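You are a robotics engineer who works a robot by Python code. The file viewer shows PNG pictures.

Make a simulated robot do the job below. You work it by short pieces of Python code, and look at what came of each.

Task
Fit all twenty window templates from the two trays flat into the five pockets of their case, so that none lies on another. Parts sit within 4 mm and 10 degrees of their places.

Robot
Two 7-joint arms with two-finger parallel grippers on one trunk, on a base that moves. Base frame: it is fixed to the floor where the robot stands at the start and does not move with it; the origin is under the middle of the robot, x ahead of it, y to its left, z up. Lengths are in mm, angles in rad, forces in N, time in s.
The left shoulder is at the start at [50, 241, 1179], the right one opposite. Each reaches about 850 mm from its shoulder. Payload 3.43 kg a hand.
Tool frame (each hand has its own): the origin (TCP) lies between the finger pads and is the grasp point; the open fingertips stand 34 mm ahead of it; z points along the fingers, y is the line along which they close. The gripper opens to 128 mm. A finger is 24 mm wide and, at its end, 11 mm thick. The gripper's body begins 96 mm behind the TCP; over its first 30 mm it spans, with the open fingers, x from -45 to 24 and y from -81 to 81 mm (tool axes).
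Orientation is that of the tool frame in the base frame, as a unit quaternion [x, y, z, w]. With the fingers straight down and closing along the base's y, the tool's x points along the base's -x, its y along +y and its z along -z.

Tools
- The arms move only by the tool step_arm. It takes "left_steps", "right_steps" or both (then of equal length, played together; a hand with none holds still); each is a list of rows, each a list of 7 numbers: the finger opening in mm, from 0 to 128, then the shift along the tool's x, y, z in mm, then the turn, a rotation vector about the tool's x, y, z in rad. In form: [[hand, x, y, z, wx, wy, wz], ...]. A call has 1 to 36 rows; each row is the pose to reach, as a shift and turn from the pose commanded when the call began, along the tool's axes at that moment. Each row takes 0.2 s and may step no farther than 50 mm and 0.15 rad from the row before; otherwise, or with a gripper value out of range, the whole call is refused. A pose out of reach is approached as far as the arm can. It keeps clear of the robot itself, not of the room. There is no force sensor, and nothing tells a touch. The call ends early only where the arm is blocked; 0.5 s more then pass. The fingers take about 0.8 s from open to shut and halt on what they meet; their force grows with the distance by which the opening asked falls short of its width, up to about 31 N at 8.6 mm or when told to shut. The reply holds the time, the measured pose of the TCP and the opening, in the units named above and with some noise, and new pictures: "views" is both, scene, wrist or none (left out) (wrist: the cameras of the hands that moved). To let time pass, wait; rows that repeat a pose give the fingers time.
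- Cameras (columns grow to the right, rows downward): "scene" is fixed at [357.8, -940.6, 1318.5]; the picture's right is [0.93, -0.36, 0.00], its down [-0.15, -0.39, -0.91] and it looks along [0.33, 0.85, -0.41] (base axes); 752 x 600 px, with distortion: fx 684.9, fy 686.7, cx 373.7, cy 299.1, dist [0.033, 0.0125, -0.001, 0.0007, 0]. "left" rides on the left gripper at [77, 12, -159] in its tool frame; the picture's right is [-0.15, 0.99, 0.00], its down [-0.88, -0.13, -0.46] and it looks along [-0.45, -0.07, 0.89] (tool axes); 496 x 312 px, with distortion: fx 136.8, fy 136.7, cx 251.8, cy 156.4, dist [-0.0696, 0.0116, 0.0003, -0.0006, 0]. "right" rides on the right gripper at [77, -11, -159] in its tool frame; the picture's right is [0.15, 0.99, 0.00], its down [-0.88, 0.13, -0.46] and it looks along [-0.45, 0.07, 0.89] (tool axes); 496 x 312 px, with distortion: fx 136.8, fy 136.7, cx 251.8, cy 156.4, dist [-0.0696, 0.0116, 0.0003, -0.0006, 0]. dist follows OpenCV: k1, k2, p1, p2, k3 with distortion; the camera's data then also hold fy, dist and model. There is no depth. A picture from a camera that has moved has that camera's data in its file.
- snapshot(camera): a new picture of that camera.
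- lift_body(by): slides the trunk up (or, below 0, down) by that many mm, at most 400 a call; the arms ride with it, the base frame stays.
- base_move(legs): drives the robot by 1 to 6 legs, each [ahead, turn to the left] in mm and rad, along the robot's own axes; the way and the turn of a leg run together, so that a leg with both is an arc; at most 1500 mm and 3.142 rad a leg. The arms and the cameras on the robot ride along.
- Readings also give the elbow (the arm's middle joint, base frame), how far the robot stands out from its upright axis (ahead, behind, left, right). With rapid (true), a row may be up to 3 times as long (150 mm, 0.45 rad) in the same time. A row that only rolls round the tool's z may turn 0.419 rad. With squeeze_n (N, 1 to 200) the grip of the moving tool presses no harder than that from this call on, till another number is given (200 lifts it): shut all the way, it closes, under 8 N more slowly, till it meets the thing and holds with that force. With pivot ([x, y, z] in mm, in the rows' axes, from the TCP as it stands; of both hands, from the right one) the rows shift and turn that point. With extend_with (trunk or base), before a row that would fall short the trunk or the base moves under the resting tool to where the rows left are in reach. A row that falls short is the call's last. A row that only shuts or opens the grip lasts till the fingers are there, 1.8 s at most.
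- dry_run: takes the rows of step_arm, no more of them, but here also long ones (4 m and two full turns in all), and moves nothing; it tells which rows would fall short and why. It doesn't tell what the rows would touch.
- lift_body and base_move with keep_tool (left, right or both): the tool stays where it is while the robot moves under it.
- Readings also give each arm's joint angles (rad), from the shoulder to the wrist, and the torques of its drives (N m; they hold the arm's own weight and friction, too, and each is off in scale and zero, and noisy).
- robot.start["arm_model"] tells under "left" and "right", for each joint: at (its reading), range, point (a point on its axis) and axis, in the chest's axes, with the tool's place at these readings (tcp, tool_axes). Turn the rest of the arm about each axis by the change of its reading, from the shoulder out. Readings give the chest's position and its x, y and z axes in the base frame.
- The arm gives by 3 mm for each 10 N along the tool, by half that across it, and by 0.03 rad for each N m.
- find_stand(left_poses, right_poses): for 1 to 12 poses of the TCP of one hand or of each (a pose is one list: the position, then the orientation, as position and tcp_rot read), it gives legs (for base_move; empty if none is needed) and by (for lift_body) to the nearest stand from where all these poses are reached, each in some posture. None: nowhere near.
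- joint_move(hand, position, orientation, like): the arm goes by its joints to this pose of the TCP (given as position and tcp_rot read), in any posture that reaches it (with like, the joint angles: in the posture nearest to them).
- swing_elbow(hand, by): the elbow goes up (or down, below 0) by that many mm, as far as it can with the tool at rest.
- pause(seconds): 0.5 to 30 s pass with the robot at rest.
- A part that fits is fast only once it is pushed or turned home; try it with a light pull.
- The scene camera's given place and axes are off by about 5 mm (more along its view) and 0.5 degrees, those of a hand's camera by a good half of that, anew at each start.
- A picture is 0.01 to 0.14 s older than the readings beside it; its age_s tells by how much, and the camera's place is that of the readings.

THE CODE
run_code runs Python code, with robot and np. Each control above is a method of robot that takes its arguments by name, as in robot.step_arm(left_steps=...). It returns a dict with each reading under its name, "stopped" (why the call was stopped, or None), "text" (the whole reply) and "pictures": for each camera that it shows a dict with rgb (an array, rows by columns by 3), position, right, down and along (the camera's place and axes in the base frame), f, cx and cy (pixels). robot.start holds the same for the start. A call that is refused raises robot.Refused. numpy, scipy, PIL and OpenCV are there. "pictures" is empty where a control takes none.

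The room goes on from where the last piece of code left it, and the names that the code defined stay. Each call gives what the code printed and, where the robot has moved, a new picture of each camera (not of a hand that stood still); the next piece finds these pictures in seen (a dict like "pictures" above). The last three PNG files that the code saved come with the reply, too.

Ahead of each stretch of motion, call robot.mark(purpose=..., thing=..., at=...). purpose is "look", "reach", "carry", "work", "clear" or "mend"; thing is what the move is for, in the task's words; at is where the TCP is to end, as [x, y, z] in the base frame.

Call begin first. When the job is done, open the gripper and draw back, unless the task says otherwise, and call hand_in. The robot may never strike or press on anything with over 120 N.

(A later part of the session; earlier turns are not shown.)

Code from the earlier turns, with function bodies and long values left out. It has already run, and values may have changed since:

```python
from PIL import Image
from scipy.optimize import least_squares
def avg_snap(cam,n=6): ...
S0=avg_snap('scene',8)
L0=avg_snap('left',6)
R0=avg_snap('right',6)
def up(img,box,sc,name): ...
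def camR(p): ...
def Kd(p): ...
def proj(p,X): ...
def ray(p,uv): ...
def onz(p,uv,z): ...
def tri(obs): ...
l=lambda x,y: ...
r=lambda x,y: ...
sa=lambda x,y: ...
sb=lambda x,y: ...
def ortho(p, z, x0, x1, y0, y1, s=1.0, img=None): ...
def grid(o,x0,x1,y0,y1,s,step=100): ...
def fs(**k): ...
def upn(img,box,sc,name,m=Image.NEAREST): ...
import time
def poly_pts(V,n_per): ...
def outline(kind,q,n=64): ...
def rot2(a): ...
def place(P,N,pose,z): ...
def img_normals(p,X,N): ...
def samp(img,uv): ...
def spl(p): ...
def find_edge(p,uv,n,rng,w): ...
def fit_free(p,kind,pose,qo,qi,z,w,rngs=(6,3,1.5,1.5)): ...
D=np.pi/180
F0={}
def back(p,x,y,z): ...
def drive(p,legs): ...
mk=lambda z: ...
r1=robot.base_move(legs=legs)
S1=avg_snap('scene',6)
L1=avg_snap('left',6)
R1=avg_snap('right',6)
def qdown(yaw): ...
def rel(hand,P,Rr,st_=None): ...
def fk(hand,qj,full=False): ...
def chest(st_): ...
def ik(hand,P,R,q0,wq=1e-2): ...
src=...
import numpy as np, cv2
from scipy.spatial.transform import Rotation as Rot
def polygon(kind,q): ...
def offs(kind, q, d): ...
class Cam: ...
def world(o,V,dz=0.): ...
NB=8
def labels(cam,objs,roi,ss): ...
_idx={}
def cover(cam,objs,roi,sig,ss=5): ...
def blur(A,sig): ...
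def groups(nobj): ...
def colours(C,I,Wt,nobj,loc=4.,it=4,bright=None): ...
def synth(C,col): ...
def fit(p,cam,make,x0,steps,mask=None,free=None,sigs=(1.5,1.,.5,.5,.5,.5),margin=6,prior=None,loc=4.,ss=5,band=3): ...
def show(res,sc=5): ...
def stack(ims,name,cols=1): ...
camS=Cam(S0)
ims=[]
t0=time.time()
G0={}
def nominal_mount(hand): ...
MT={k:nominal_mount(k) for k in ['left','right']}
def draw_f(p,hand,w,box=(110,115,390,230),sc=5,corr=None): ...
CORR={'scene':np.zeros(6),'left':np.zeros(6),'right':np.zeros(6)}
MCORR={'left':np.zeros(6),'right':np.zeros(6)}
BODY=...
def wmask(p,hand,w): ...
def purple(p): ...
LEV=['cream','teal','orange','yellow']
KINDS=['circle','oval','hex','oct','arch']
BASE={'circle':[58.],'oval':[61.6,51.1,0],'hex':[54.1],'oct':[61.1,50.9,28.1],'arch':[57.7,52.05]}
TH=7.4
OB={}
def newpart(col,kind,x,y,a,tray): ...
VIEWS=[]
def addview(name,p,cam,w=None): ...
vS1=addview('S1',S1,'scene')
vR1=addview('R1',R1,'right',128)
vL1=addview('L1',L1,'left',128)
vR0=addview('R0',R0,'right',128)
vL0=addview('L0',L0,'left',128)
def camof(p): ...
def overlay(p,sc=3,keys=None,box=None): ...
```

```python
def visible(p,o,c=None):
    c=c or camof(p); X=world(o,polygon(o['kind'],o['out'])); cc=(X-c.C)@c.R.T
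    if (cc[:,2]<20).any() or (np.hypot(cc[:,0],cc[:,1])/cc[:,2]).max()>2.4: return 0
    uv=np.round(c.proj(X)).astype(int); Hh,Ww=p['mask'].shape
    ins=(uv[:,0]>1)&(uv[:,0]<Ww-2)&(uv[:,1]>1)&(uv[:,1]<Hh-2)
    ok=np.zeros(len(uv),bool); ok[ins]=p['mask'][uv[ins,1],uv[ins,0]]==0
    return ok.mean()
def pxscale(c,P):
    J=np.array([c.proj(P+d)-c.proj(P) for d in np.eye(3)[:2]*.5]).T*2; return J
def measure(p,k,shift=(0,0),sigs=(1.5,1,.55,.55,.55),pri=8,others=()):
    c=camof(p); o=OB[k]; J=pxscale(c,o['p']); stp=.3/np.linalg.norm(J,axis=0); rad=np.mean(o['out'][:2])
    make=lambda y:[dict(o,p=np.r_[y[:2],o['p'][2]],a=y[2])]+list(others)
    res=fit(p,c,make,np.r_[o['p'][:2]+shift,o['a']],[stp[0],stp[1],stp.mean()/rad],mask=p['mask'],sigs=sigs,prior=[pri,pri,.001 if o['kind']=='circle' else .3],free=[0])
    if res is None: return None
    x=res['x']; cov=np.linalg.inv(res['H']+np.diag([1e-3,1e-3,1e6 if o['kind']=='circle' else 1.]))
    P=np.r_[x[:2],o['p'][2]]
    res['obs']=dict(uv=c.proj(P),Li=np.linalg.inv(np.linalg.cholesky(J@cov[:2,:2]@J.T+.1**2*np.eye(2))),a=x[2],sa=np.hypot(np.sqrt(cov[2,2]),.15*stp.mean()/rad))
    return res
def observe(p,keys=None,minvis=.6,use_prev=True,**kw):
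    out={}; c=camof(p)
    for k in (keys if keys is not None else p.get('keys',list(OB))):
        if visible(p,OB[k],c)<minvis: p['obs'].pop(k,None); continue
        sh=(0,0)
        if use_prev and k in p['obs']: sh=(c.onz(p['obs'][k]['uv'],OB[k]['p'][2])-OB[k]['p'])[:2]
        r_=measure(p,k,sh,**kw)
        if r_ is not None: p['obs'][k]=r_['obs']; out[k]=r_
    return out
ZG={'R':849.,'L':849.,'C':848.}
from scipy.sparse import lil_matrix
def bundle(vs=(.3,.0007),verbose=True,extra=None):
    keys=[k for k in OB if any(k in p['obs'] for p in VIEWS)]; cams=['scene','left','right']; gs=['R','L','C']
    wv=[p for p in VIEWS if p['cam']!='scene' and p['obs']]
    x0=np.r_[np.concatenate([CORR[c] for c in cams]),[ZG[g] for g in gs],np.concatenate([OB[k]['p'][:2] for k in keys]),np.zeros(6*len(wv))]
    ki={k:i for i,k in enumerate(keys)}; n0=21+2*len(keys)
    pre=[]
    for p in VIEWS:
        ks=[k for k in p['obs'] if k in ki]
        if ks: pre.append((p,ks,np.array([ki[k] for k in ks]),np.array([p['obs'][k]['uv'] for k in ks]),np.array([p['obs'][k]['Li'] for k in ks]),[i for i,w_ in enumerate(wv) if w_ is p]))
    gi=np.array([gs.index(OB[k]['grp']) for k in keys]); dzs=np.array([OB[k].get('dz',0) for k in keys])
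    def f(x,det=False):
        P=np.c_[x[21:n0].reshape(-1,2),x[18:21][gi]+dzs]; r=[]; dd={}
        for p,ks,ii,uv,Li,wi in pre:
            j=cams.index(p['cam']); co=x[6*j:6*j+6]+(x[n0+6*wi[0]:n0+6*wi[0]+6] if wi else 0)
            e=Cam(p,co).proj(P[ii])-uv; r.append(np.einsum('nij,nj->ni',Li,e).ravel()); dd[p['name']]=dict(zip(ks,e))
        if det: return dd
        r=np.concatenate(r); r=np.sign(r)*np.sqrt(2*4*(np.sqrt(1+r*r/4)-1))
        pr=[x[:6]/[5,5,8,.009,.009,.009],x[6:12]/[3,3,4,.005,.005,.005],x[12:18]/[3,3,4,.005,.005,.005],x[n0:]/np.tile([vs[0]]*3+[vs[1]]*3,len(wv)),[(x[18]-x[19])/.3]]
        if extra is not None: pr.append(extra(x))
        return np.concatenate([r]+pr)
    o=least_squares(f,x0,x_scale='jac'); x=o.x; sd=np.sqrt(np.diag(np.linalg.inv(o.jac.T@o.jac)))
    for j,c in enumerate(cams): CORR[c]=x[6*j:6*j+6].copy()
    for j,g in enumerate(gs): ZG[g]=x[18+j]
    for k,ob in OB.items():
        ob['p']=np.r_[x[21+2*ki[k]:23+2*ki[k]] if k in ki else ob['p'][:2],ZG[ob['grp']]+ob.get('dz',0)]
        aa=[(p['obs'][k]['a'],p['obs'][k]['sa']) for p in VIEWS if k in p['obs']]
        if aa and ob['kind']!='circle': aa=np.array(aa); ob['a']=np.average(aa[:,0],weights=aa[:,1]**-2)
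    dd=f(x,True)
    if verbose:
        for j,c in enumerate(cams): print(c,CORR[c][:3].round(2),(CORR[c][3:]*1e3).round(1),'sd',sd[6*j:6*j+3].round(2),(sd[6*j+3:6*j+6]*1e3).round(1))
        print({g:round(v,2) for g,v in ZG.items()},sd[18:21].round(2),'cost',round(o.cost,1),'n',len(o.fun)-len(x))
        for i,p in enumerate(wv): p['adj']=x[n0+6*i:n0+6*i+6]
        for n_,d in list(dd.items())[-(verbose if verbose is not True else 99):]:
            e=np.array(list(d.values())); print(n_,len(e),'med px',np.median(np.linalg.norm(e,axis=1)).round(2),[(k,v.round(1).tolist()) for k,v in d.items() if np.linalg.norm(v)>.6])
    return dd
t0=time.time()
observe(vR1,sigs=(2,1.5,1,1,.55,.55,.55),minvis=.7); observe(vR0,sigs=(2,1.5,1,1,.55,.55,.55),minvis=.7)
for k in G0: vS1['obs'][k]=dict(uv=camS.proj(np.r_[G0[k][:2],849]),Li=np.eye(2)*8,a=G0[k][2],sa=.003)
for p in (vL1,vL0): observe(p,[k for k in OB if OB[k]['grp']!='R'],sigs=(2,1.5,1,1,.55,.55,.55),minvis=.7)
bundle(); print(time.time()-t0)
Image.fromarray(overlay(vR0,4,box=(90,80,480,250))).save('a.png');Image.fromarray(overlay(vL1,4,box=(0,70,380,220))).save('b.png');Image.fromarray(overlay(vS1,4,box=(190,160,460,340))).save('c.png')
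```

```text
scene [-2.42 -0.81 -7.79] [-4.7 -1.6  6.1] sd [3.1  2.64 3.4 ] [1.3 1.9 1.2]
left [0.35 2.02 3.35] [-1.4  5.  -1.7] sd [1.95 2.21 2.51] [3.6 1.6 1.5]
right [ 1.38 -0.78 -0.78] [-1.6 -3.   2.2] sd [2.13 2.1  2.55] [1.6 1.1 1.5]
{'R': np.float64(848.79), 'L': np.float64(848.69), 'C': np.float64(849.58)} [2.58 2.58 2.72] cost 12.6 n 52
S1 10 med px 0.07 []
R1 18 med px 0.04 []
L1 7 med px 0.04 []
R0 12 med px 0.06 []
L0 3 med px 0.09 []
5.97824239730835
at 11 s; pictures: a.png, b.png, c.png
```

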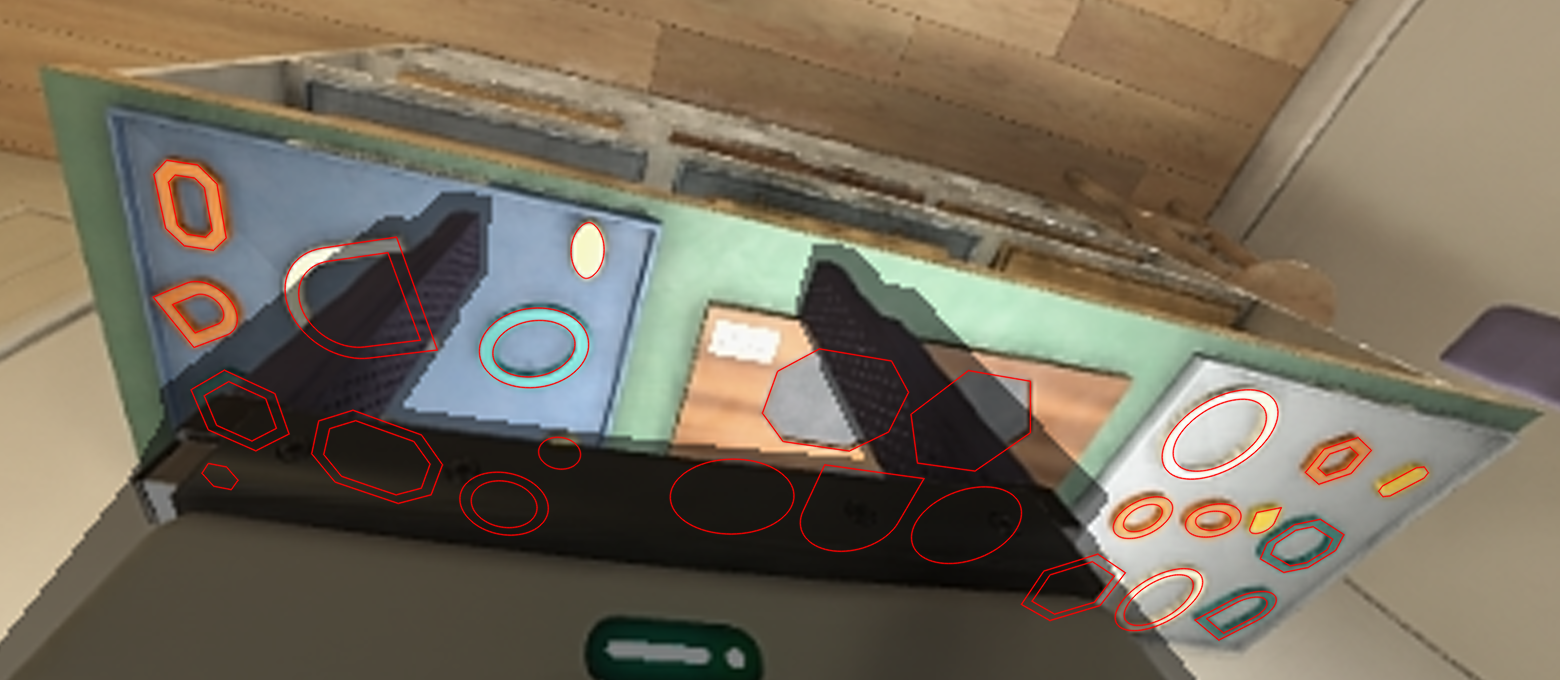

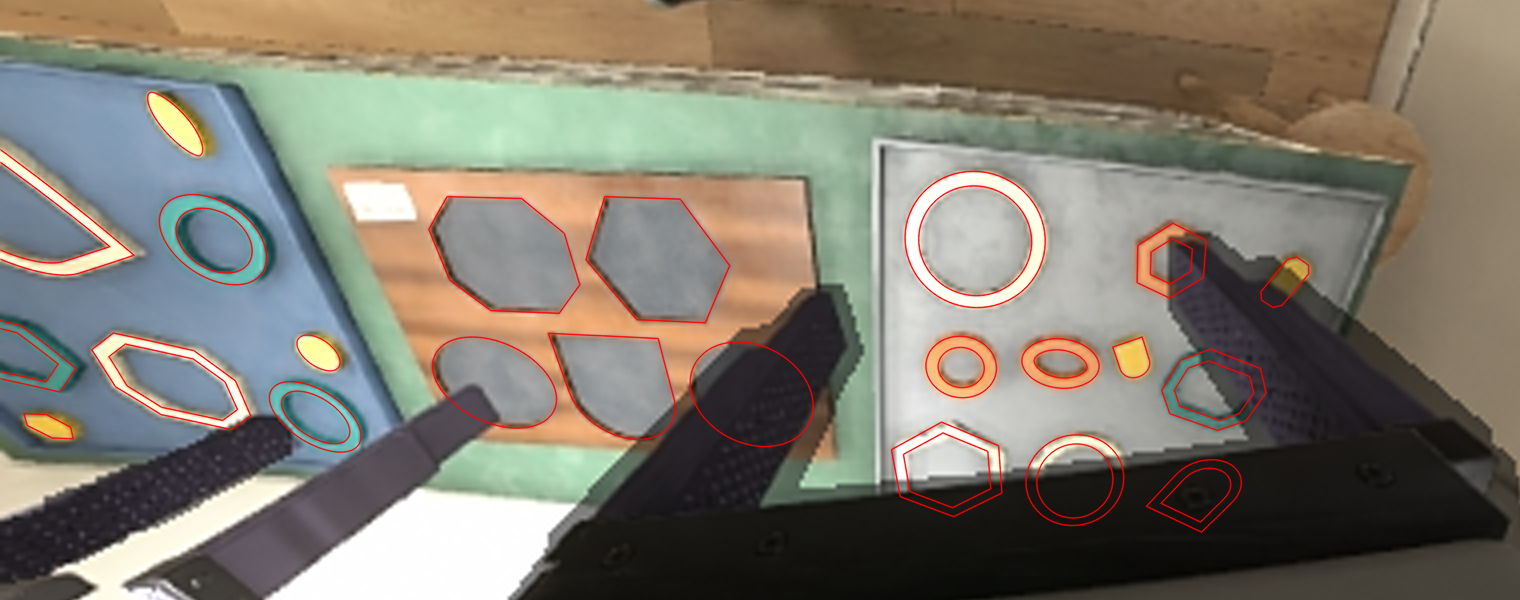

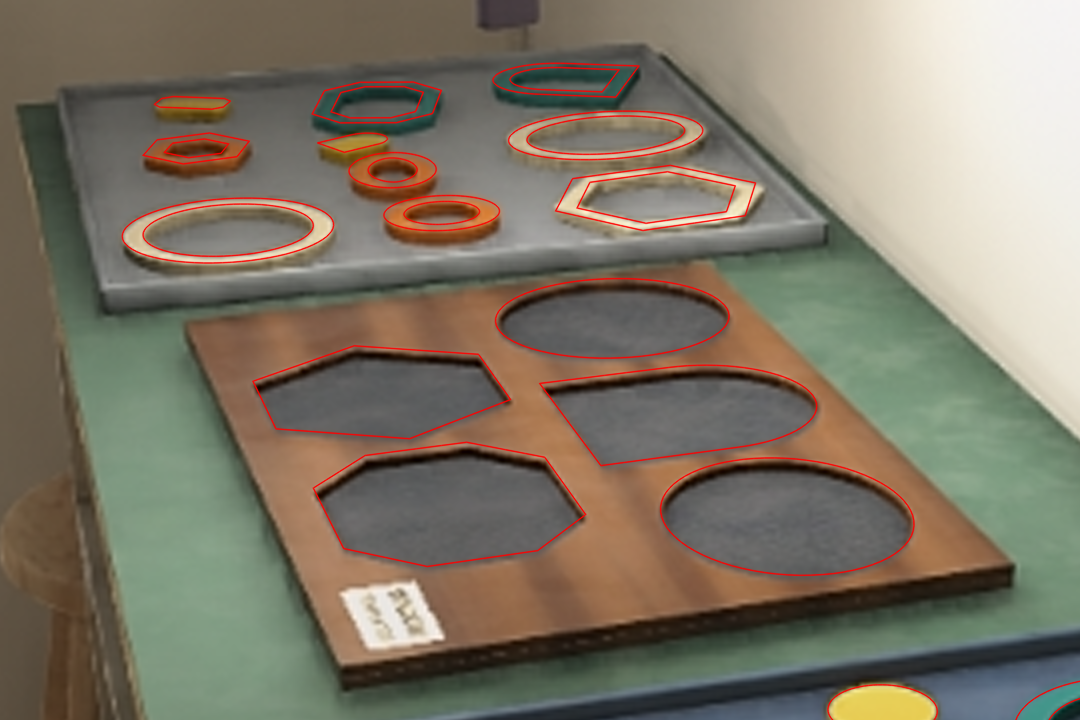

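```python
NO={'circle':1,'hex':1,'oval':2,'arch':2,'oct':3}
def band_of(o): return o['out'][0]-o['inn'][0] if o.get('inn') is not None else 0
def fitdims(p,k,thick=False,others=()):
    c=camof(p); o=OB[k]; no=NO[o['kind']]; J=pxscale(c,o['p']); stp=.3/np.linalg.norm(J,axis=0); m=stp.min(); rad=np.mean(o['out'][:2])
    def make(y):
        out=list(y[5:5+no])+list(o['out'][no:])
        return [dict(o,p=np.r_[y[:2],o['p'][2]],a=y[2],t=y[3],out=out,inn=None if o.get('inn') is None else offs(o['kind'],out,y[4]))]+list(others)
    P0=c.onz(p['obs'][k]['uv'],o['p'][2]) if k in p['obs'] else o['p']
    return fit(p,c,make,np.r_[P0[:2],o['a'],o['t'],band_of(o),o['out'][:no]],[stp[0],stp[1],stp.mean()/rad,.6,m]+[m]*no,mask=p['mask'],sigs=(.55,)*6,prior=[5,5,.1,2 if thick else .01,2]+[3]*no,free=[0])
for it in range(2):
    for p in VIEWS: observe(p,minvis=.7)
    bundle(verbose=(it==1))
ims=[]
for k in OB:
    for p in VIEWS:
        if k in p['obs'] and (p['name']=='S1' or (p['name']=='R1' and k[0]=='P') or (p['name']=='L1' and OB[k]['grp']=='L')):
            r_=fitdims(p,k,thick=p['name']=='S1')
            print(k,p['name'],'t,band,out',r_['x'][3:].round(2),r_['sd'][3:].round(2),round(r_['x'][2]/D,1),round(r_['rms'],1))
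            if k[0]=='P': ims.append(show(r_,3))
stack(ims,'a.png',2)
```

```text
scene [-1.59  0.01 -8.85] [-3.7 -2.8  6.2] sd [2.84 2.44 3.13] [0.5 1.3 0.8]
left [0.67 2.35 3.21] [ 1.2  4.7 -1.9] sd [1.89 1.89 2.44] [1.2 0.9 1.3]
right [ 1.53 -1.42 -1.34] [-1.9 -3.1  1.2] sd [2.07 1.96 2.5 ] [1.2 0.9 1.4]
{'R': np.float64(848.91), 'L': np.float64(848.58), 'C': np.float64(848.0)} [2.51 2.52 2.51] cost 25.5 n 102
S1 25 med px 0.04 []
R1 18 med px 0.06 []
L1 14 med px 0.07 []
R0 12 med px 0.07 []
L0 8 med px 0.08 []
('yellow', 'oval') S1 t,band,out [ 7.76  0.   23.51 12.78] [0.09 2.   0.07 0.05] 1.1 6.4
('teal', 'oval') S1 t,band,out [ 7.54 11.63 49.15 38.22] [0.03 0.04 0.03 0.03] -60.4 3.7
('yellow', 'circle') S1 t,band,out [ 7.85  0.   19.97] [0.11 2.   0.05] 0.9 7.3
('teal', 'circle') S1 t,band,out [ 7.49 11.57 45.12] [0.03 0.05 0.03] 0.0 4.0
('cream', 'arch') S1 t,band,out [ 7.17 11.51 57.91 51.9 ] [0.07 0.02 0.02 0.02] -73.9 5.4
('cream', 'oct') S1 t,band,out [ 6.62 11.3  60.87 50.81 27.96] [0.08 0.02 0.02 0.02 0.03] 72.7 5.7
('orange', 'oct') S1 t,band,out [ 7.04 10.94 35.26 25.22 12.87] [0.05 0.02 0.02 0.02 0.03] -2.3 4.2
('orange', 'arch') S1 t,band,out [ 7.45 11.81 32.6  26.62] [0.05 0.02 0.02 0.02] 117.7 4.5
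('teal', 'hex') S1 t,band,out [ 7.48 10.93 41.44] [0.03 0.03 0.02] 6.0 2.8
('yellow', 'hex') S1 t,band,out [ 6.49  0.   16.26] [0.1  2.   0.03] 26.1 4.9
('cream', 'circle') S1 t,band,out [ 8.26 10.94 57.46] [0.14 0.11 0.08] 0.7 6.7
('cream', 'circle') L1 t,band,out [ 7.4  12.14 58.08] [0.01 0.1  0.07] 1.3 6.2
('orange', 'hex') S1 t,band,out [ 7.41 10.88 28.75] [0.1  0.23 0.12] 5.4 4.6
('yellow', 'oct') S1 t,band,out [ 7.35  0.   22.5  14.27  4.59] [0.2  2.   0.3  0.33 0.74] -28.8 4.3
('orange', 'circle') S1 t,band,out [ 7.96 11.37 32.51] [0.1  0.23 0.13] 4.1 7.0
('orange', 'circle') L1 t,band,out [ 7.4  12.52 32.61] [0.01 0.18 0.1 ] -1.2 5.1
('orange', 'oval') S1 t,band,out [ 7.31 10.91 36.08 25.05] [0.15 0.26 0.32 0.16] 78.8 6.7
('orange', 'oval') L1 t,band,out [ 7.4  11.51 36.55 25.69] [0.01 0.2  0.19 0.14] 79.5 5.3
('yellow', 'arch') S1 t,band,out [ 8.31  0.   19.52 13.68] [0.5  2.   0.41 0.53] 22.0 9.8
('yellow', 'arch') L1 t,band,out [ 7.4   0.   19.63 13.37] [0.01 2.   0.22 0.2 ] 21.9 5.6
('teal', 'oct') S1 t,band,out [ 7.14 11.07 46.49 37.99 18.81] [0.12 0.29 0.26 0.16 0.39] 67.9 4.8
('cream', 'hex') S1 t,band,out [ 9.08 10.93 54.12] [0.24 0.13 0.09] -5.7 8.2
('cream', 'oval') S1 t,band,out [ 8.54 10.67 61.63 50.77] [0.19 0.18 0.17 0.18] -4.8 7.0
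('teal', 'arch') S1 t,band,out [ 7.9  12.03 45.14 39.86] [0.14 0.36 0.16 0.32] 150.3 5.0
('P', 'hex') S1 t,band,out [ 3.57  0.   55.17] [0.03 2.   0.05] 87.0 4.1
('P', 'hex') R1 t,band,out [ 5.    0.   55.25] [0.01 2.   0.05] 86.9 4.8
('P', 'oct') S1 t,band,out [ 3.86  0.   61.23 51.99 28.46] [0.03 2.   0.09 0.05 0.1 ] 87.4 4.4
('P', 'oct') R1 t,band,out [ 5.    0.   61.33 51.91 28.16] [0.01 2.   0.08 0.07 0.13] 87.8 4.8
('P', 'circle') S1 t,band,out [ 3.47  0.   58.27] [0.05 2.   0.05] -0.4 4.3
('P', 'circle') R1 t,band,out [ 5.   0.  58.8] [0.01 2.   0.08] 0.7 4.8
('P', 'arch') S1 t,band,out [ 3.67  0.   58.58 51.96] [0.04 2.   0.06 0.09] -3.1 4.6
('P', 'arch') R1 t,band,out [ 5.    0.   58.97 52.66] [0.01 2.   0.1  0.11] -3.0 5.3
('P', 'oval') S1 t,band,out [ 4.06  0.   62.47 51.76] [0.04 2.   0.09 0.05] 87.8 4.3
at 11 s; pictures: a.png
```

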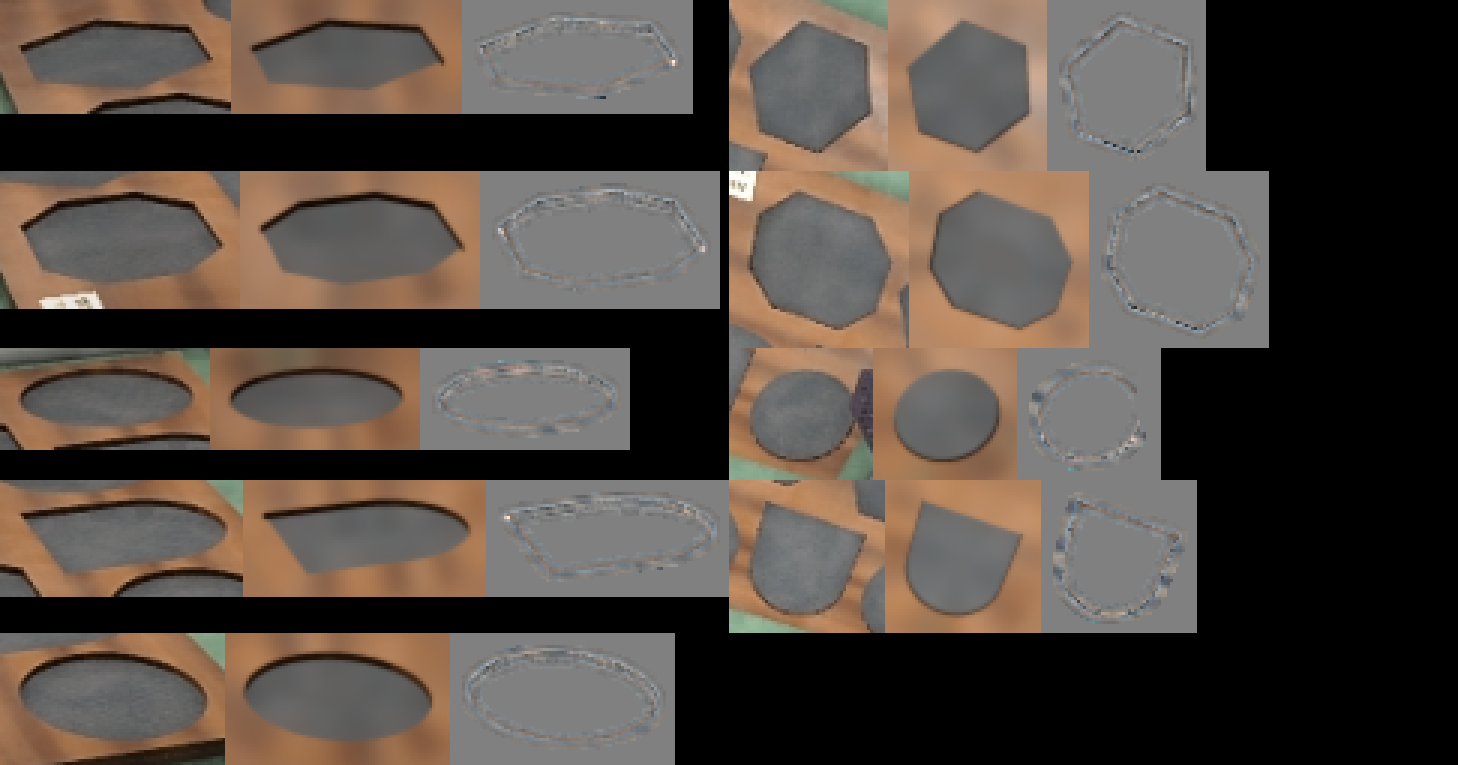

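```python
def gam(p,g):
    q_=dict(p); q_['rgb']=(255*(p['rgb']/255)**g).astype(np.float32); return q_
for g in (1,1.5,2.2):
    print('gamma',g)
    for p,k in [(vS1,('cream','arch')),(vR1,('cream','arch')),(vS1,('cream','oct')),(vR1,('cream','oct')),(vS1,('cream','circle')),(vL1,('cream','circle')),(vR1,('cream','circle')),(vS1,('P','arch')),(vR1,('P','arch')),(vL1,('P','arch')),(vS1,('P','oct')),(vR1,('P','oct')),(vL0,('P','oct')),(vS1,('teal','oval')),(vR1,('teal','oval')),(vS1,('yellow','circle')),(vR1,('yellow','circle'))]:
        if k not in p['obs']: continue
        r_=fitdims(gam(p,g),k,thick=p['name']=='S1')
        print('  ',k,p['name'],r_['x'][:2].round(2),r_['x'][3:].round(2),round(r_['rms']/np.std(r_['I'][r_['W']>0]),3))
```

```text
gamma 1
   ('cream', 'arch') S1 [ 589.06 -316.08] [ 7.17 11.51 57.91 51.9 ] 0.102
   ('cream', 'arch') R1 [ 589.07 -316.92] [ 7.4  11.5  58.   51.86] 0.133
   ('cream', 'oct') S1 [ 760.38 -312.11] [ 6.62 11.3  60.87 50.81 27.96] 0.1
   ('cream', 'oct') R1 [ 760.25 -312.36] [ 7.4  10.94 60.91 50.58 28.  ] 0.159
   ('cream', 'circle') S1 [617.26 523.8 ] [ 8.26 10.94 57.46] 0.187
   ('cream', 'circle') L1 [617.08 524.26] [ 7.4  12.14 58.08] 0.178
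   ('cream', 'circle') R1 [617.4  522.95] [ 7.4  11.33 57.72] 0.138
   ('P', 'arch') S1 [763.05 172.83] [ 3.67  0.   58.58 51.96] 0.125
   ('P', 'arch') R1 [763.35 172.99] [ 5.    0.   58.97 52.66] 0.186
   ('P', 'arch') L1 [763.9  173.47] [ 5.    0.   58.81 53.21] 0.186
   ('P', 'oct') S1 [626.97 109.37] [ 3.86  0.   61.23 51.99 28.46] 0.115
   ('P', 'oct') R1 [627.12 109.49] [ 5.    0.   61.33 51.91 28.16] 0.155
   ('P', 'oct') L0 [627.08 108.72] [ 5.    0.   61.62 50.99 27.56] 0.176
   ('teal', 'oval') S1 [ 609.91 -163.3 ] [ 7.54 11.63 49.15 38.22] 0.106
   ('teal', 'oval') R1 [ 610.03 -163.65] [ 7.4  11.41 49.18 38.05] 0.145
   ('yellow', 'circle') S1 [ 723.94 -132.72] [ 7.85  0.   19.97] 0.12
   ('yellow', 'circle') R1 [ 723.85 -133.91] [ 7.4  0.  19.9] 0.135
gamma 1.5
   ('cream', 'arch') S1 [ 589.04 -316.1 ] [ 7.23 11.29 57.81 51.79] 0.095
   ('cream', 'arch') R1 [ 589.08 -316.87] [ 7.4  11.29 57.88 51.77] 0.121
   ('cream', 'oct') S1 [ 760.4  -312.04] [ 6.85 11.05 60.72 50.66 27.84] 0.092
   ('cream', 'oct') R1 [ 760.25 -312.32] [ 7.4  10.61 60.71 50.46 27.91] 0.146
   ('cream', 'circle') S1 [617.31 523.84] [ 8.37 10.65 57.33] 0.177
   ('cream', 'circle') L1 [617.09 524.22] [ 7.4  11.94 58.  ] 0.172
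   ('cream', 'circle') R1 [617.43 523.03] [ 7.4  11.12 57.59] 0.127
   ('P', 'arch') S1 [763.06 172.93] [ 4.01  0.   58.83 52.36] 0.128
   ('P', 'arch') R1 [763.29 173.04] [ 5.    0.   59.04 52.8 ] 0.177
   ('P', 'arch') L1 [763.82 173.46] [ 5.    0.   58.97 53.25] 0.184
   ('P', 'oct') S1 [627.09 109.47] [ 4.23  0.   61.53 52.01 28.41] 0.116
   ('P', 'oct') R1 [627.12 109.47] [ 5.    0.   61.43 51.97 28.05] 0.142
   ('P', 'oct') L0 [627.18 108.73] [ 5.    0.   61.62 51.   27.54] 0.17
   ('teal', 'oval') S1 [ 609.91 -163.16] [ 7.82 11.39 49.15 38.11] 0.103
   ('teal', 'oval') R1 [ 610.   -163.62] [ 7.4  11.22 49.04 37.98] 0.143
   ('yellow', 'circle') S1 [ 723.98 -132.76] [ 8.32  0.   19.78] 0.096
   ('yellow', 'circle') R1 [ 723.86 -133.93] [ 7.4   0.   19.76] 0.122
gamma 2.2
   ('cream', 'arch') S1 [ 589.04 -316.06] [ 7.32 11.03 57.7  51.65] 0.093
   ('cream', 'arch') R1 [ 589.03 -316.86] [ 7.4  11.07 57.8  51.59] 0.106
   ('cream', 'oct') S1 [ 760.4 -312. ] [ 7.   10.79 60.64 50.52 27.75] 0.091
   ('cream', 'oct') R1 [ 760.25 -312.27] [ 7.4  10.3  60.59 50.28 27.86] 0.128
   ('cream', 'circle') S1 [617.4  523.87] [ 8.62 10.21 57.04] 0.164
   ('cream', 'circle') L1 [617.18 524.22] [ 7.4  11.73 57.93] 0.165
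   ('cream', 'circle') R1 [617.43 522.95] [ 7.4  10.76 57.46] 0.119
   ('P', 'arch') S1 [763.18 173.19] [ 4.3   0.   58.99 52.56] 0.132
   ('P', 'arch') R1 [763.33 173.05] [ 5.    0.   59.32 52.96] 0.173
   ('P', 'arch') L1 [763.59 173.35] [ 5.    0.   58.95 53.46] 0.18
   ('P', 'oct') S1 [627.14 109.68] [ 4.54  0.   61.8  52.21 28.68] 0.12
   ('P', 'oct') R1 [627.18 109.47] [ 5.    0.   61.55 52.21 28.16] 0.134
   ('P', 'oct') L0 [627.2  108.83] [ 5.    0.   61.82 51.06 27.72] 0.173
   ('teal', 'oval') S1 [ 609.9  -163.08] [ 8.09 11.14 49.01 37.97] 0.108
   ('teal', 'oval') R1 [ 610.01 -163.66] [ 7.4  11.09 49.   37.9 ] 0.148
   ('yellow', 'circle') S1 [ 723.82 -132.9 ] [ 8.77  0.   19.61] 0.083
   ('yellow', 'circle') R1 [ 723.82 -134.01] [ 7.4   0.   19.51] 0.102
at 11 s; pictures: none, as the robot has not moved
```

```python
def lin(rgb): return (255*(np.clip(np.asarray(rgb,np.float32),0,255)/255)**2.2).astype(np.float32)
def srgb(x): return 255*(np.clip(x,0,255)/255)**(1/2.2)
for p in VIEWS: p['srgb']=p['rgb']; p['rgb']=lin(p['rgb'])
def addview(name,p,cam,w=None,keep=True):
    p={k:v for k,v in p.items() if k not in('all','spl')}; p['rgb']=np.asarray(p['rgb'],np.float32); p['name']=name; p['cam']=cam; p['w']=w
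    p['mask']=wmask(p,cam,w) if cam!='scene' else purple(p); p['obs']={}; p['srgb']=p['rgb']; p['rgb']=lin(p['rgb'])
    if keep: VIEWS.append(p)
    return p
def overlay(p,sc=3,keys=None,box=None,objs=None,cam=None,dim=.7):
    c=cam or camof(p); I=np.clip(p['srgb'],0,255).copy(); I[p['mask']>0]*=dim
    im=cv2.resize(I.astype(np.uint8),None,fx=sc,fy=sc,interpolation=cv2.INTER_CUBIC)
    for o in (objs if objs is not None else [o for k,o in OB.items() if keys is None or k in keys]):
        for q_ in (o['out'],o.get('inn')):
            if q_ is None: continue
            X=world(o,polygon(o['kind'],q_)); uv=(c.proj(X)+.5)*sc-.5
            if np.abs(uv).max()<9000 and ((X-c.C)@c.R[2]).min()>20: cv2.polylines(im,[np.round(uv*16).astype(np.int32)],True,(255,0,0),1,cv2.LINE_AA,4)
    return im if box is None else im[box[1]*sc:box[3]*sc,box[0]*sc:box[2]*sc]
def show(res,sc=5):
    I,M,W=srgb(res['I']),srgb(res['M']),res['W']
    o=np.hstack([I,M,128+2*(I-M)*(W>0)[...,None]]); return cv2.resize(np.clip(o,0,255).astype(np.uint8),None,fx=sc,fy=sc,interpolation=cv2.INTER_NEAREST)
TH=7.6
for k,o in OB.items(): o['t']=4.5 if k[0]=='P' else TH
def setdims(k,views):
    o=OB[k]; no=NO[o['kind']]; A=[];Wg=[]
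    for p in views:
        if k in p['obs']:
            r_=fitdims(p,k)
            if r_ is not None: A.append(r_['x'][4:]); Wg.append(1/(r_['sd'][4:]**2+(.06/np.linalg.norm(pxscale(camof(p),o['p']),axis=0).min())**2))
    m=np.average(A,0,np.array(Wg)); o['out']=list(m[1:])+list(o['out'][no:])
    if o.get('inn') is not None: o['inn']=offs(o['kind'],o['out'],m[0])
for k in OB: setdims(k,VIEWS)
for p in VIEWS: observe(p,minvis=.7,sigs=(1,.55,.55,.55))
bundle()
def table():
    for kind in KINDS:
        prev=None
        for c_ in ['P']+LEV:
            o=OB[c_,kind]; n_=min(NO[kind],2)
            print(c_,kind,o['p'].round(1),round(o['a']/D,1),np.round(o['out'],2),round(band_of(o),2),'gap',None if prev is None else np.round(np.array(prev[:n_])-o['out'][:n_],2))
            prev=o['out'] if c_=='P' else o['inn']
table()
def toolpose(p):
    c=Cam(p); m=Cam(MT[p['cam']]); Rt_=c.R.T@m.R; return c.C-Rt_@m.C,Rt_
P,R=toolpose(vR1); print(P,Rot.from_matrix(R).as_quat(),r1['right_position'])
c=camof(vS1); im=cv2.resize(vS1['srgb'][100:180,260:340].astype(np.uint8),None,fx=14,fy=14,interpolation=cv2.INTER_CUBIC)
for sg in (-1,1):
    for x in (-12,12):
        for y in (0,8):
            for z in (34,24,14,4,-6):
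                u=(c.proj(P+R@[x,sg*(64+y),z])-[260,100]+.5)*14-.5; cv2.circle(im,(int(round(u[0])),int(round(u[1]))),2,(255,0,0) if y==0 else (0,255,255),-1)
Image.fromarray(im).save('a.png')
```

```text
scene [-1.25 -0.08 -8.53] [-3.7 -2.9  5.9] sd [2.84 2.44 3.12] [0.5 1.3 0.8]
left [0.59 2.18 3.14] [ 0.8  4.7 -2.3] sd [1.89 1.89 2.44] [1.1 0.9 1.3]
right [ 1.46 -1.47 -1.45] [-2.4 -3.2  0.9] sd [2.07 1.96 2.5 ] [1.2 0.9 1.4]
{'R': np.float64(849.09), 'L': np.float64(848.72), 'C': np.float64(848.13)} [2.51 2.52 2.51] cost 24.7 n 102
S1 25 med px 0.04 []
R1 18 med px 0.07 []
L1 14 med px 0.07 []
R0 12 med px 0.07 []
L0 8 med px 0.07 []
P circle [769.5 305.2 848.1] 0.0 [58.91] 0 gap None
cream circle [617.3 523.6 848.7] 0.0 [57.74] 11.27 gap [1.17]
teal circle [ 802.5 -185.   849.1] 0.3 [44.88] 11.03 gap [1.59]
orange circle [735.7 508.  848.7] 0.0 [32.74] 12.15 gap [1.11]
yellow circle [ 723.8 -133.4  849.1] 1.1 [19.65] 0 gap [0.94]
P oval [757.6  43.4 848.1] 87.9 [62.91 51.93 -1.3 ] 0 gap None
cream oval [874.4 625.1 848.7] -5.2 [61.31 50.63  0.  ] 10.37 gap [1.61 1.29]
teal oval [ 610.1 -163.2  849.1] -60.1 [48.96 37.86 12.7 ] 11.03 gap [1.98 2.4 ]
orange oval [731.2 599.8 848.7] 78.4 [36.18 25.4  25.4 ] 10.96 gap [1.75 1.44]
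yellow oval [ 513.9 -125.8  849.1] 1.5 [23.58 12.67 38.1 ] 0 gap [1.64 1.77]
P hex [633.7 249.5 848.1] 87.1 [55.67] 0 gap None
cream hex [861.3 491.5 848.7] -5.9 [53.81] 10.32 gap [1.86]
teal hex [ 723.1 -439.7  849.1] 6.0 [41.21] 10.42 gap [2.28]
orange hex [632.  688.3 848.7] 4.8 [28.95] 11.08 gap [1.84]
yellow hex [ 814.6 -481.6  849.1] 26.1 [15.94] 0 gap [1.93]
P oct [627.3 109.6 848.1] 87.4 [61.7  52.   28.18] 0 gap None
cream oct [ 760.6 -311.8  849.1] 72.7 [60.71 50.51 27.83] 10.74 gap [0.99 1.49]
teal oct [760.7 749.3 848.7] 68.4 [48.17 38.57 20.45] 12.37 gap [1.8  1.19]
orange oct [ 519.9 -440.   849.1] -2.2 [34.92 24.94 12.72] 10.33 gap [0.88 1.26]
yellow oct [649.6 791.9 848.7] -30.3 [22.51 12.93  5.43] 0 gap [2.08 1.68]
P arch [763.3 173.3 848.1] -3.1 [59.07 52.92] 0 gap None
cream arch [ 589.3 -316.2  849.1] -73.9 [57.74 51.61] 11.04 gap [1.33 1.31]
teal arch [887.3 758.2 848.7] 150.0 [45.56 39.8 ] 12.52 gap [1.14 0.77]
orange arch [ 615.8 -452.6  849.1] 117.6 [32.38 26.37] 11.32 gap [0.66 0.91]
yellow arch [726.4 666.6 848.7] 20.9 [19.29 13.5 ] 0 gap [1.77 1.56]
[ 653.84268697  191.7522956  1088.60846267] [-0.07452706  0.99721899  0.00010738  0.00003137] [653.4, 192.4, 1088.3]
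at 11 s; pictures: a.png
```

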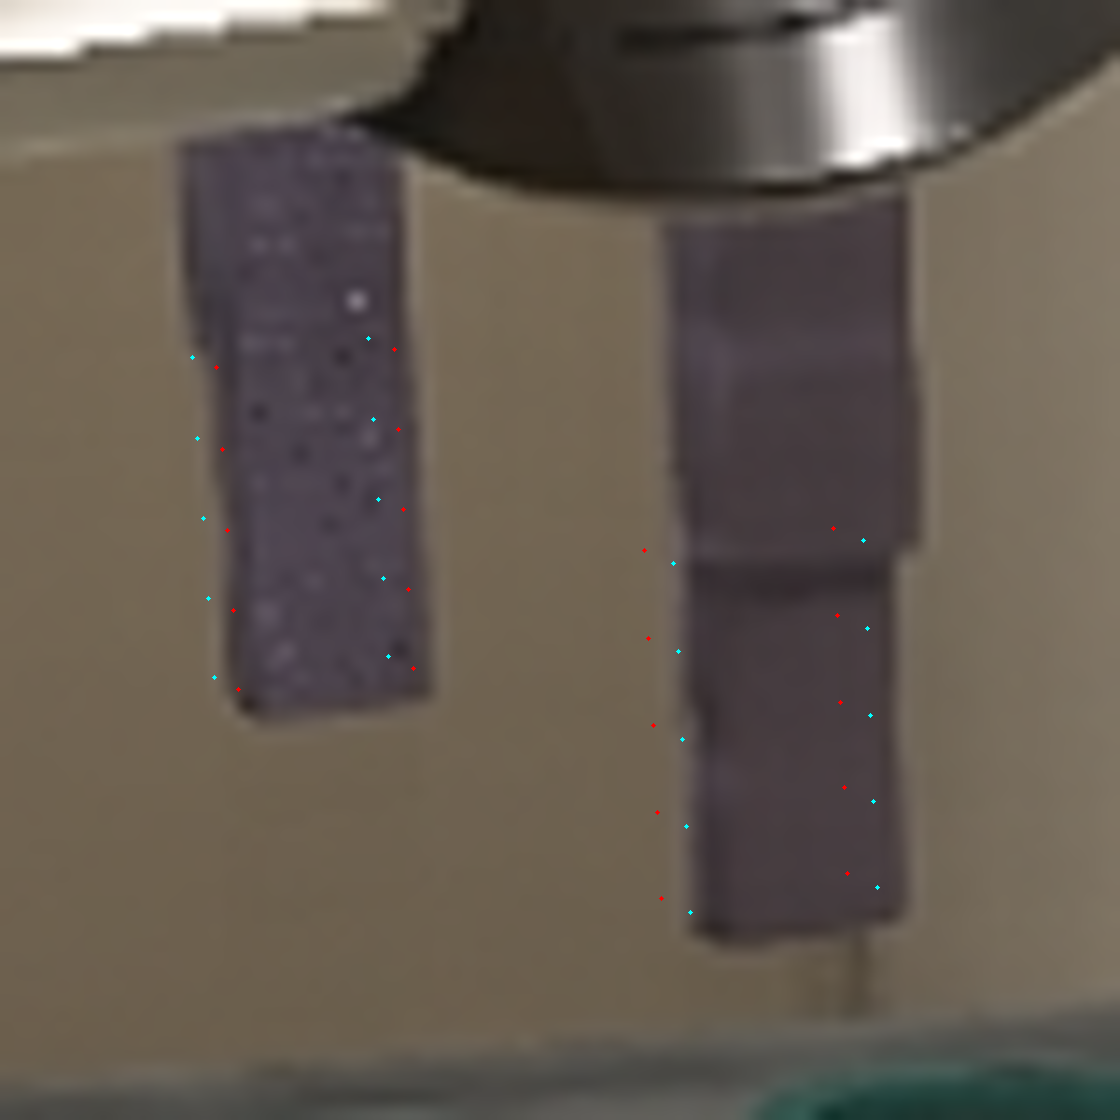

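```python
def zoomf(p,hand,w,sc=14,corr=None):
    c=Cam(MT[hand],CORR[hand] if corr is None else corr); out=[]
    for sg in (-1,1):
        u0=np.round(c.proj(np.array([0,sg*(w/2+4),26.]))).astype(int)-[22,18]
        im=cv2.resize(np.clip(p['srgb'][u0[1]:u0[1]+36,u0[0]:u0[0]+44]*1.25,0,255).astype(np.uint8),None,fx=sc,fy=sc,interpolation=cv2.INTER_CUBIC)
        for x in (-12,12):
            for y in (0,11):
                for z in (34,29,24,14,4,-6):
                    u=(c.proj(np.array([x,sg*(w/2+y),z]))-u0+.5)*sc-.5; cv2.circle(im,(int(round(u[0])),int(round(u[1]))),2,(255,0,0) if y==0 else (0,255,255),-1)
        out.append(im); print(hand,sg,u0)
    return np.hstack(out)
PR1,RR1=toolpose(vR1)
FP=[('scene',vS1,PR1+RR1@[0,64,34],np.array([260+341.5/14-.5,100+711.5/14-.5]),.3),('scene',vS1,PR1+RR1@[0,-75,34],np.array([260+810.5/14-.5,100+935.5/14-.5]),.35)]
def extra(x):
    r=[]
    for cam,p,X,uv,sg in FP:
        j=['scene','left','right'].index(cam); r.append((Cam(p,x[6*j:6*j+6]).proj(X)-uv)/sg)
    return np.concatenate(r)
bundle(extra=extra); print(extra(np.r_[CORR['scene'],CORR['left'],CORR['right']]))
Image.fromarray(np.vstack([zoomf(vR1,'right',128),zoomf(vR0,'right',128)])).save('a.png')
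Image.fromarray(np.vstack([zoomf(vL1,'left',128),zoomf(vL0,'left',128)])).save('b.png')
```

```text
scene [-2.89 -3.67 -9.27] [-3.7 -3.   5.9] sd [1.57 0.81 2.95] [0.5 1.3 0.8]
left [ 0.91  2.57 -0.62] [ 0.8  4.7 -2.3] sd [1.86 0.81 0.9 ] [1.1 0.9 1.3]
right [ 2.45 -0.91 -5.2 ] [-2.5 -3.2  0.9] sd [1.75 1.01 1.11] [1.1 0.9 1.3]
{'R': np.float64(852.98), 'L': np.float64(852.65), 'C': np.float64(852.03)} [0.67 0.68 0.66] cost 26.3 n 106
S1 25 med px 0.04 []
R1 18 med px 0.07 []
L1 14 med px 0.07 []
R0 12 med px 0.07 []
L0 8 med px 0.07 []
[-0.2028647  -0.67569429  0.08137286  0.39172671]
right -1 [183 123]
right 1 [272 135]
right -1 [183 123]
right 1 [272 135]
left -1 [184 133]
left 1 [274 120]
left -1 [184 133]
left 1 [274 120]
at 11 s; pictures: a.png, b.png
```

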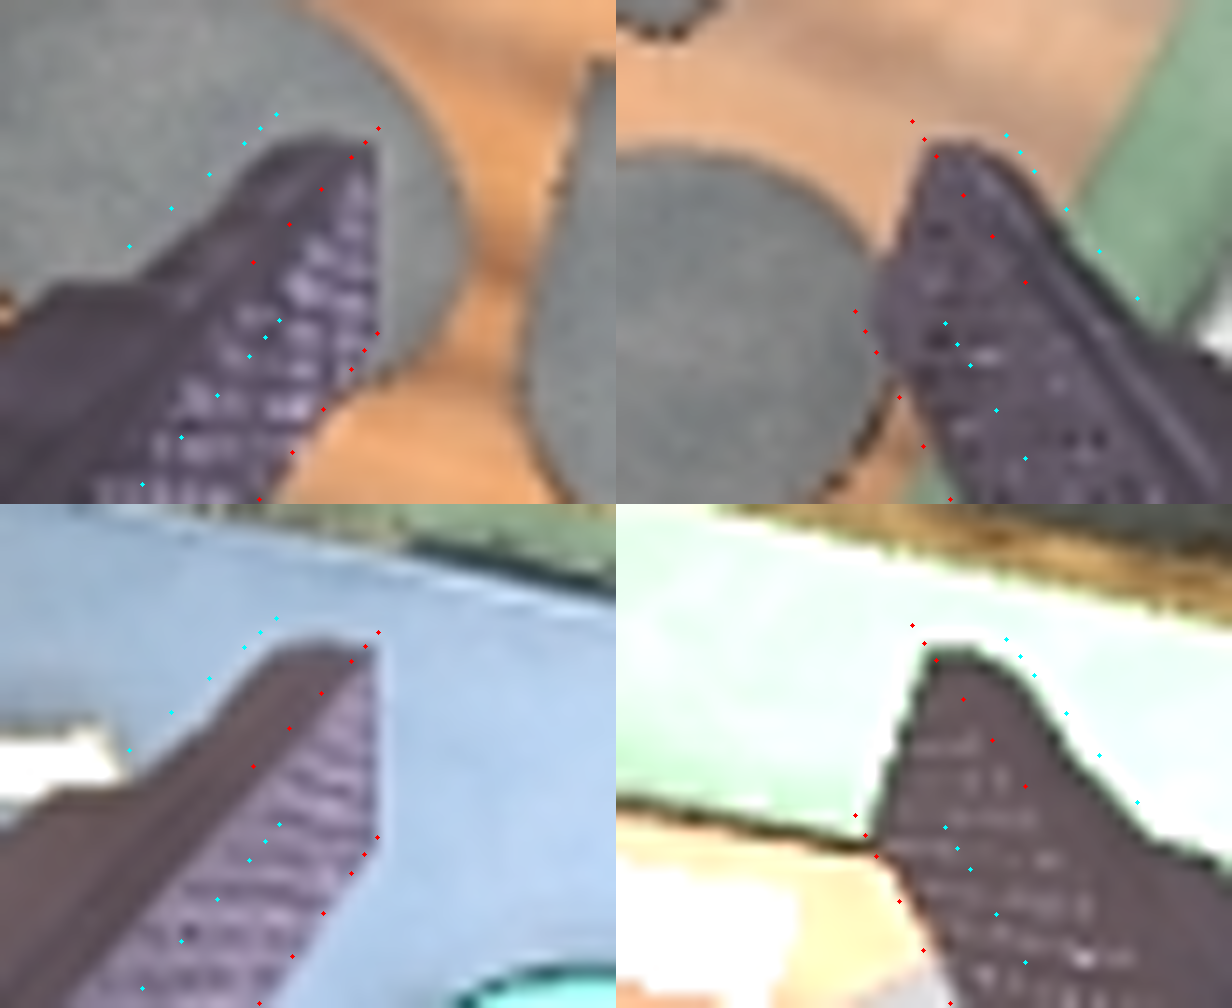

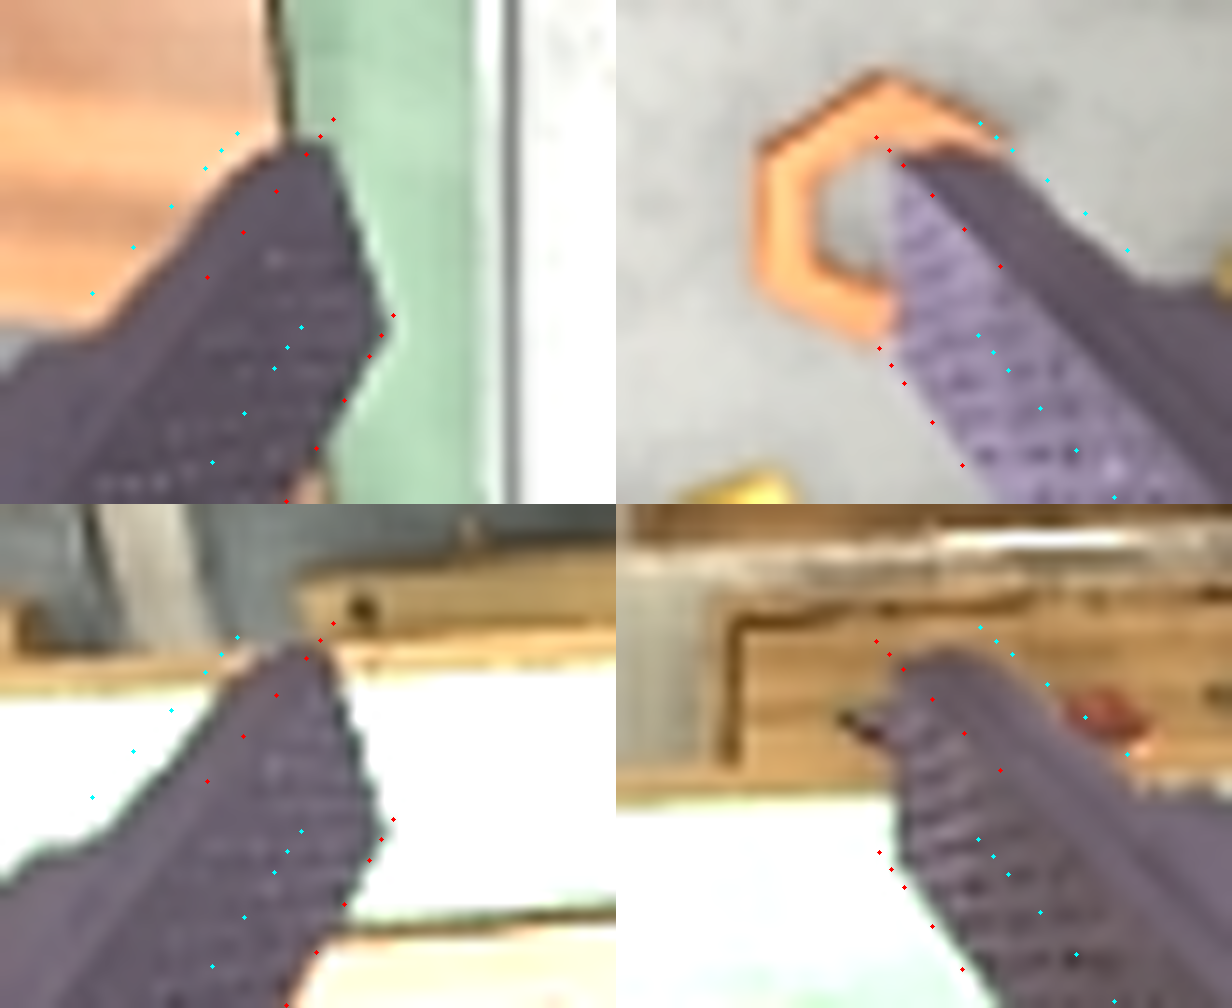

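```python
cS=camof(vS1)
print(cS.onz(np.array([sb(62,146),sb(822,38),sb(1352,533),sb(215,793)]),856).round(0))
print(cS.onz(np.array([sb(75,149),sb(816,43),sb(1335,535),sb(232,776)]),856).round(0))
def orthoc(p,z,x0,x1,y0,y1,s_=2.):
    xs=x1-(np.arange(int((x1-x0)*s_))+.5)/s_; ys=y1-(np.arange(int((y1-y0)*s_))+.5)/s_
    X,Y=np.meshgrid(xs,ys,indexing='ij'); uv=camof(p).proj(np.stack([X,Y,np.full_like(X,z)],-1)).astype(np.float32)
    return np.clip(cv2.remap(p['srgb'],uv[...,0],uv[...,1],cv2.INTER_CUBIC),0,255).astype(np.uint8)
b1=(500,1010,390,900); b2=(430,940,-560,-50)
Image.fromarray(np.hstack([grid(orthoc(vL1,856,*b1,1.5),*b1,1.5,50),grid(orthoc(vR0,856,*b1,1.5),*b1,1.5,50)])).save('a.png')
Image.fromarray(np.hstack([grid(orthoc(vS1,856,*b1,1.5),*b1,1.5,50),grid(orthoc(vS1,856,*b2,1.5),*b2,1.5,50)])).save('b.png')
```

```text
[[ 482.  -78.  856.]
 [ 875. -110.  856.]
 [ 844. -521.  856.]
 [ 447. -491.  856.]]
[[ 487.  -83.  856.]
 [ 869. -114.  856.]
 [ 838. -519.  856.]
 [ 453. -486.  856.]]
at 11 s; pictures: a.png, b.png
```

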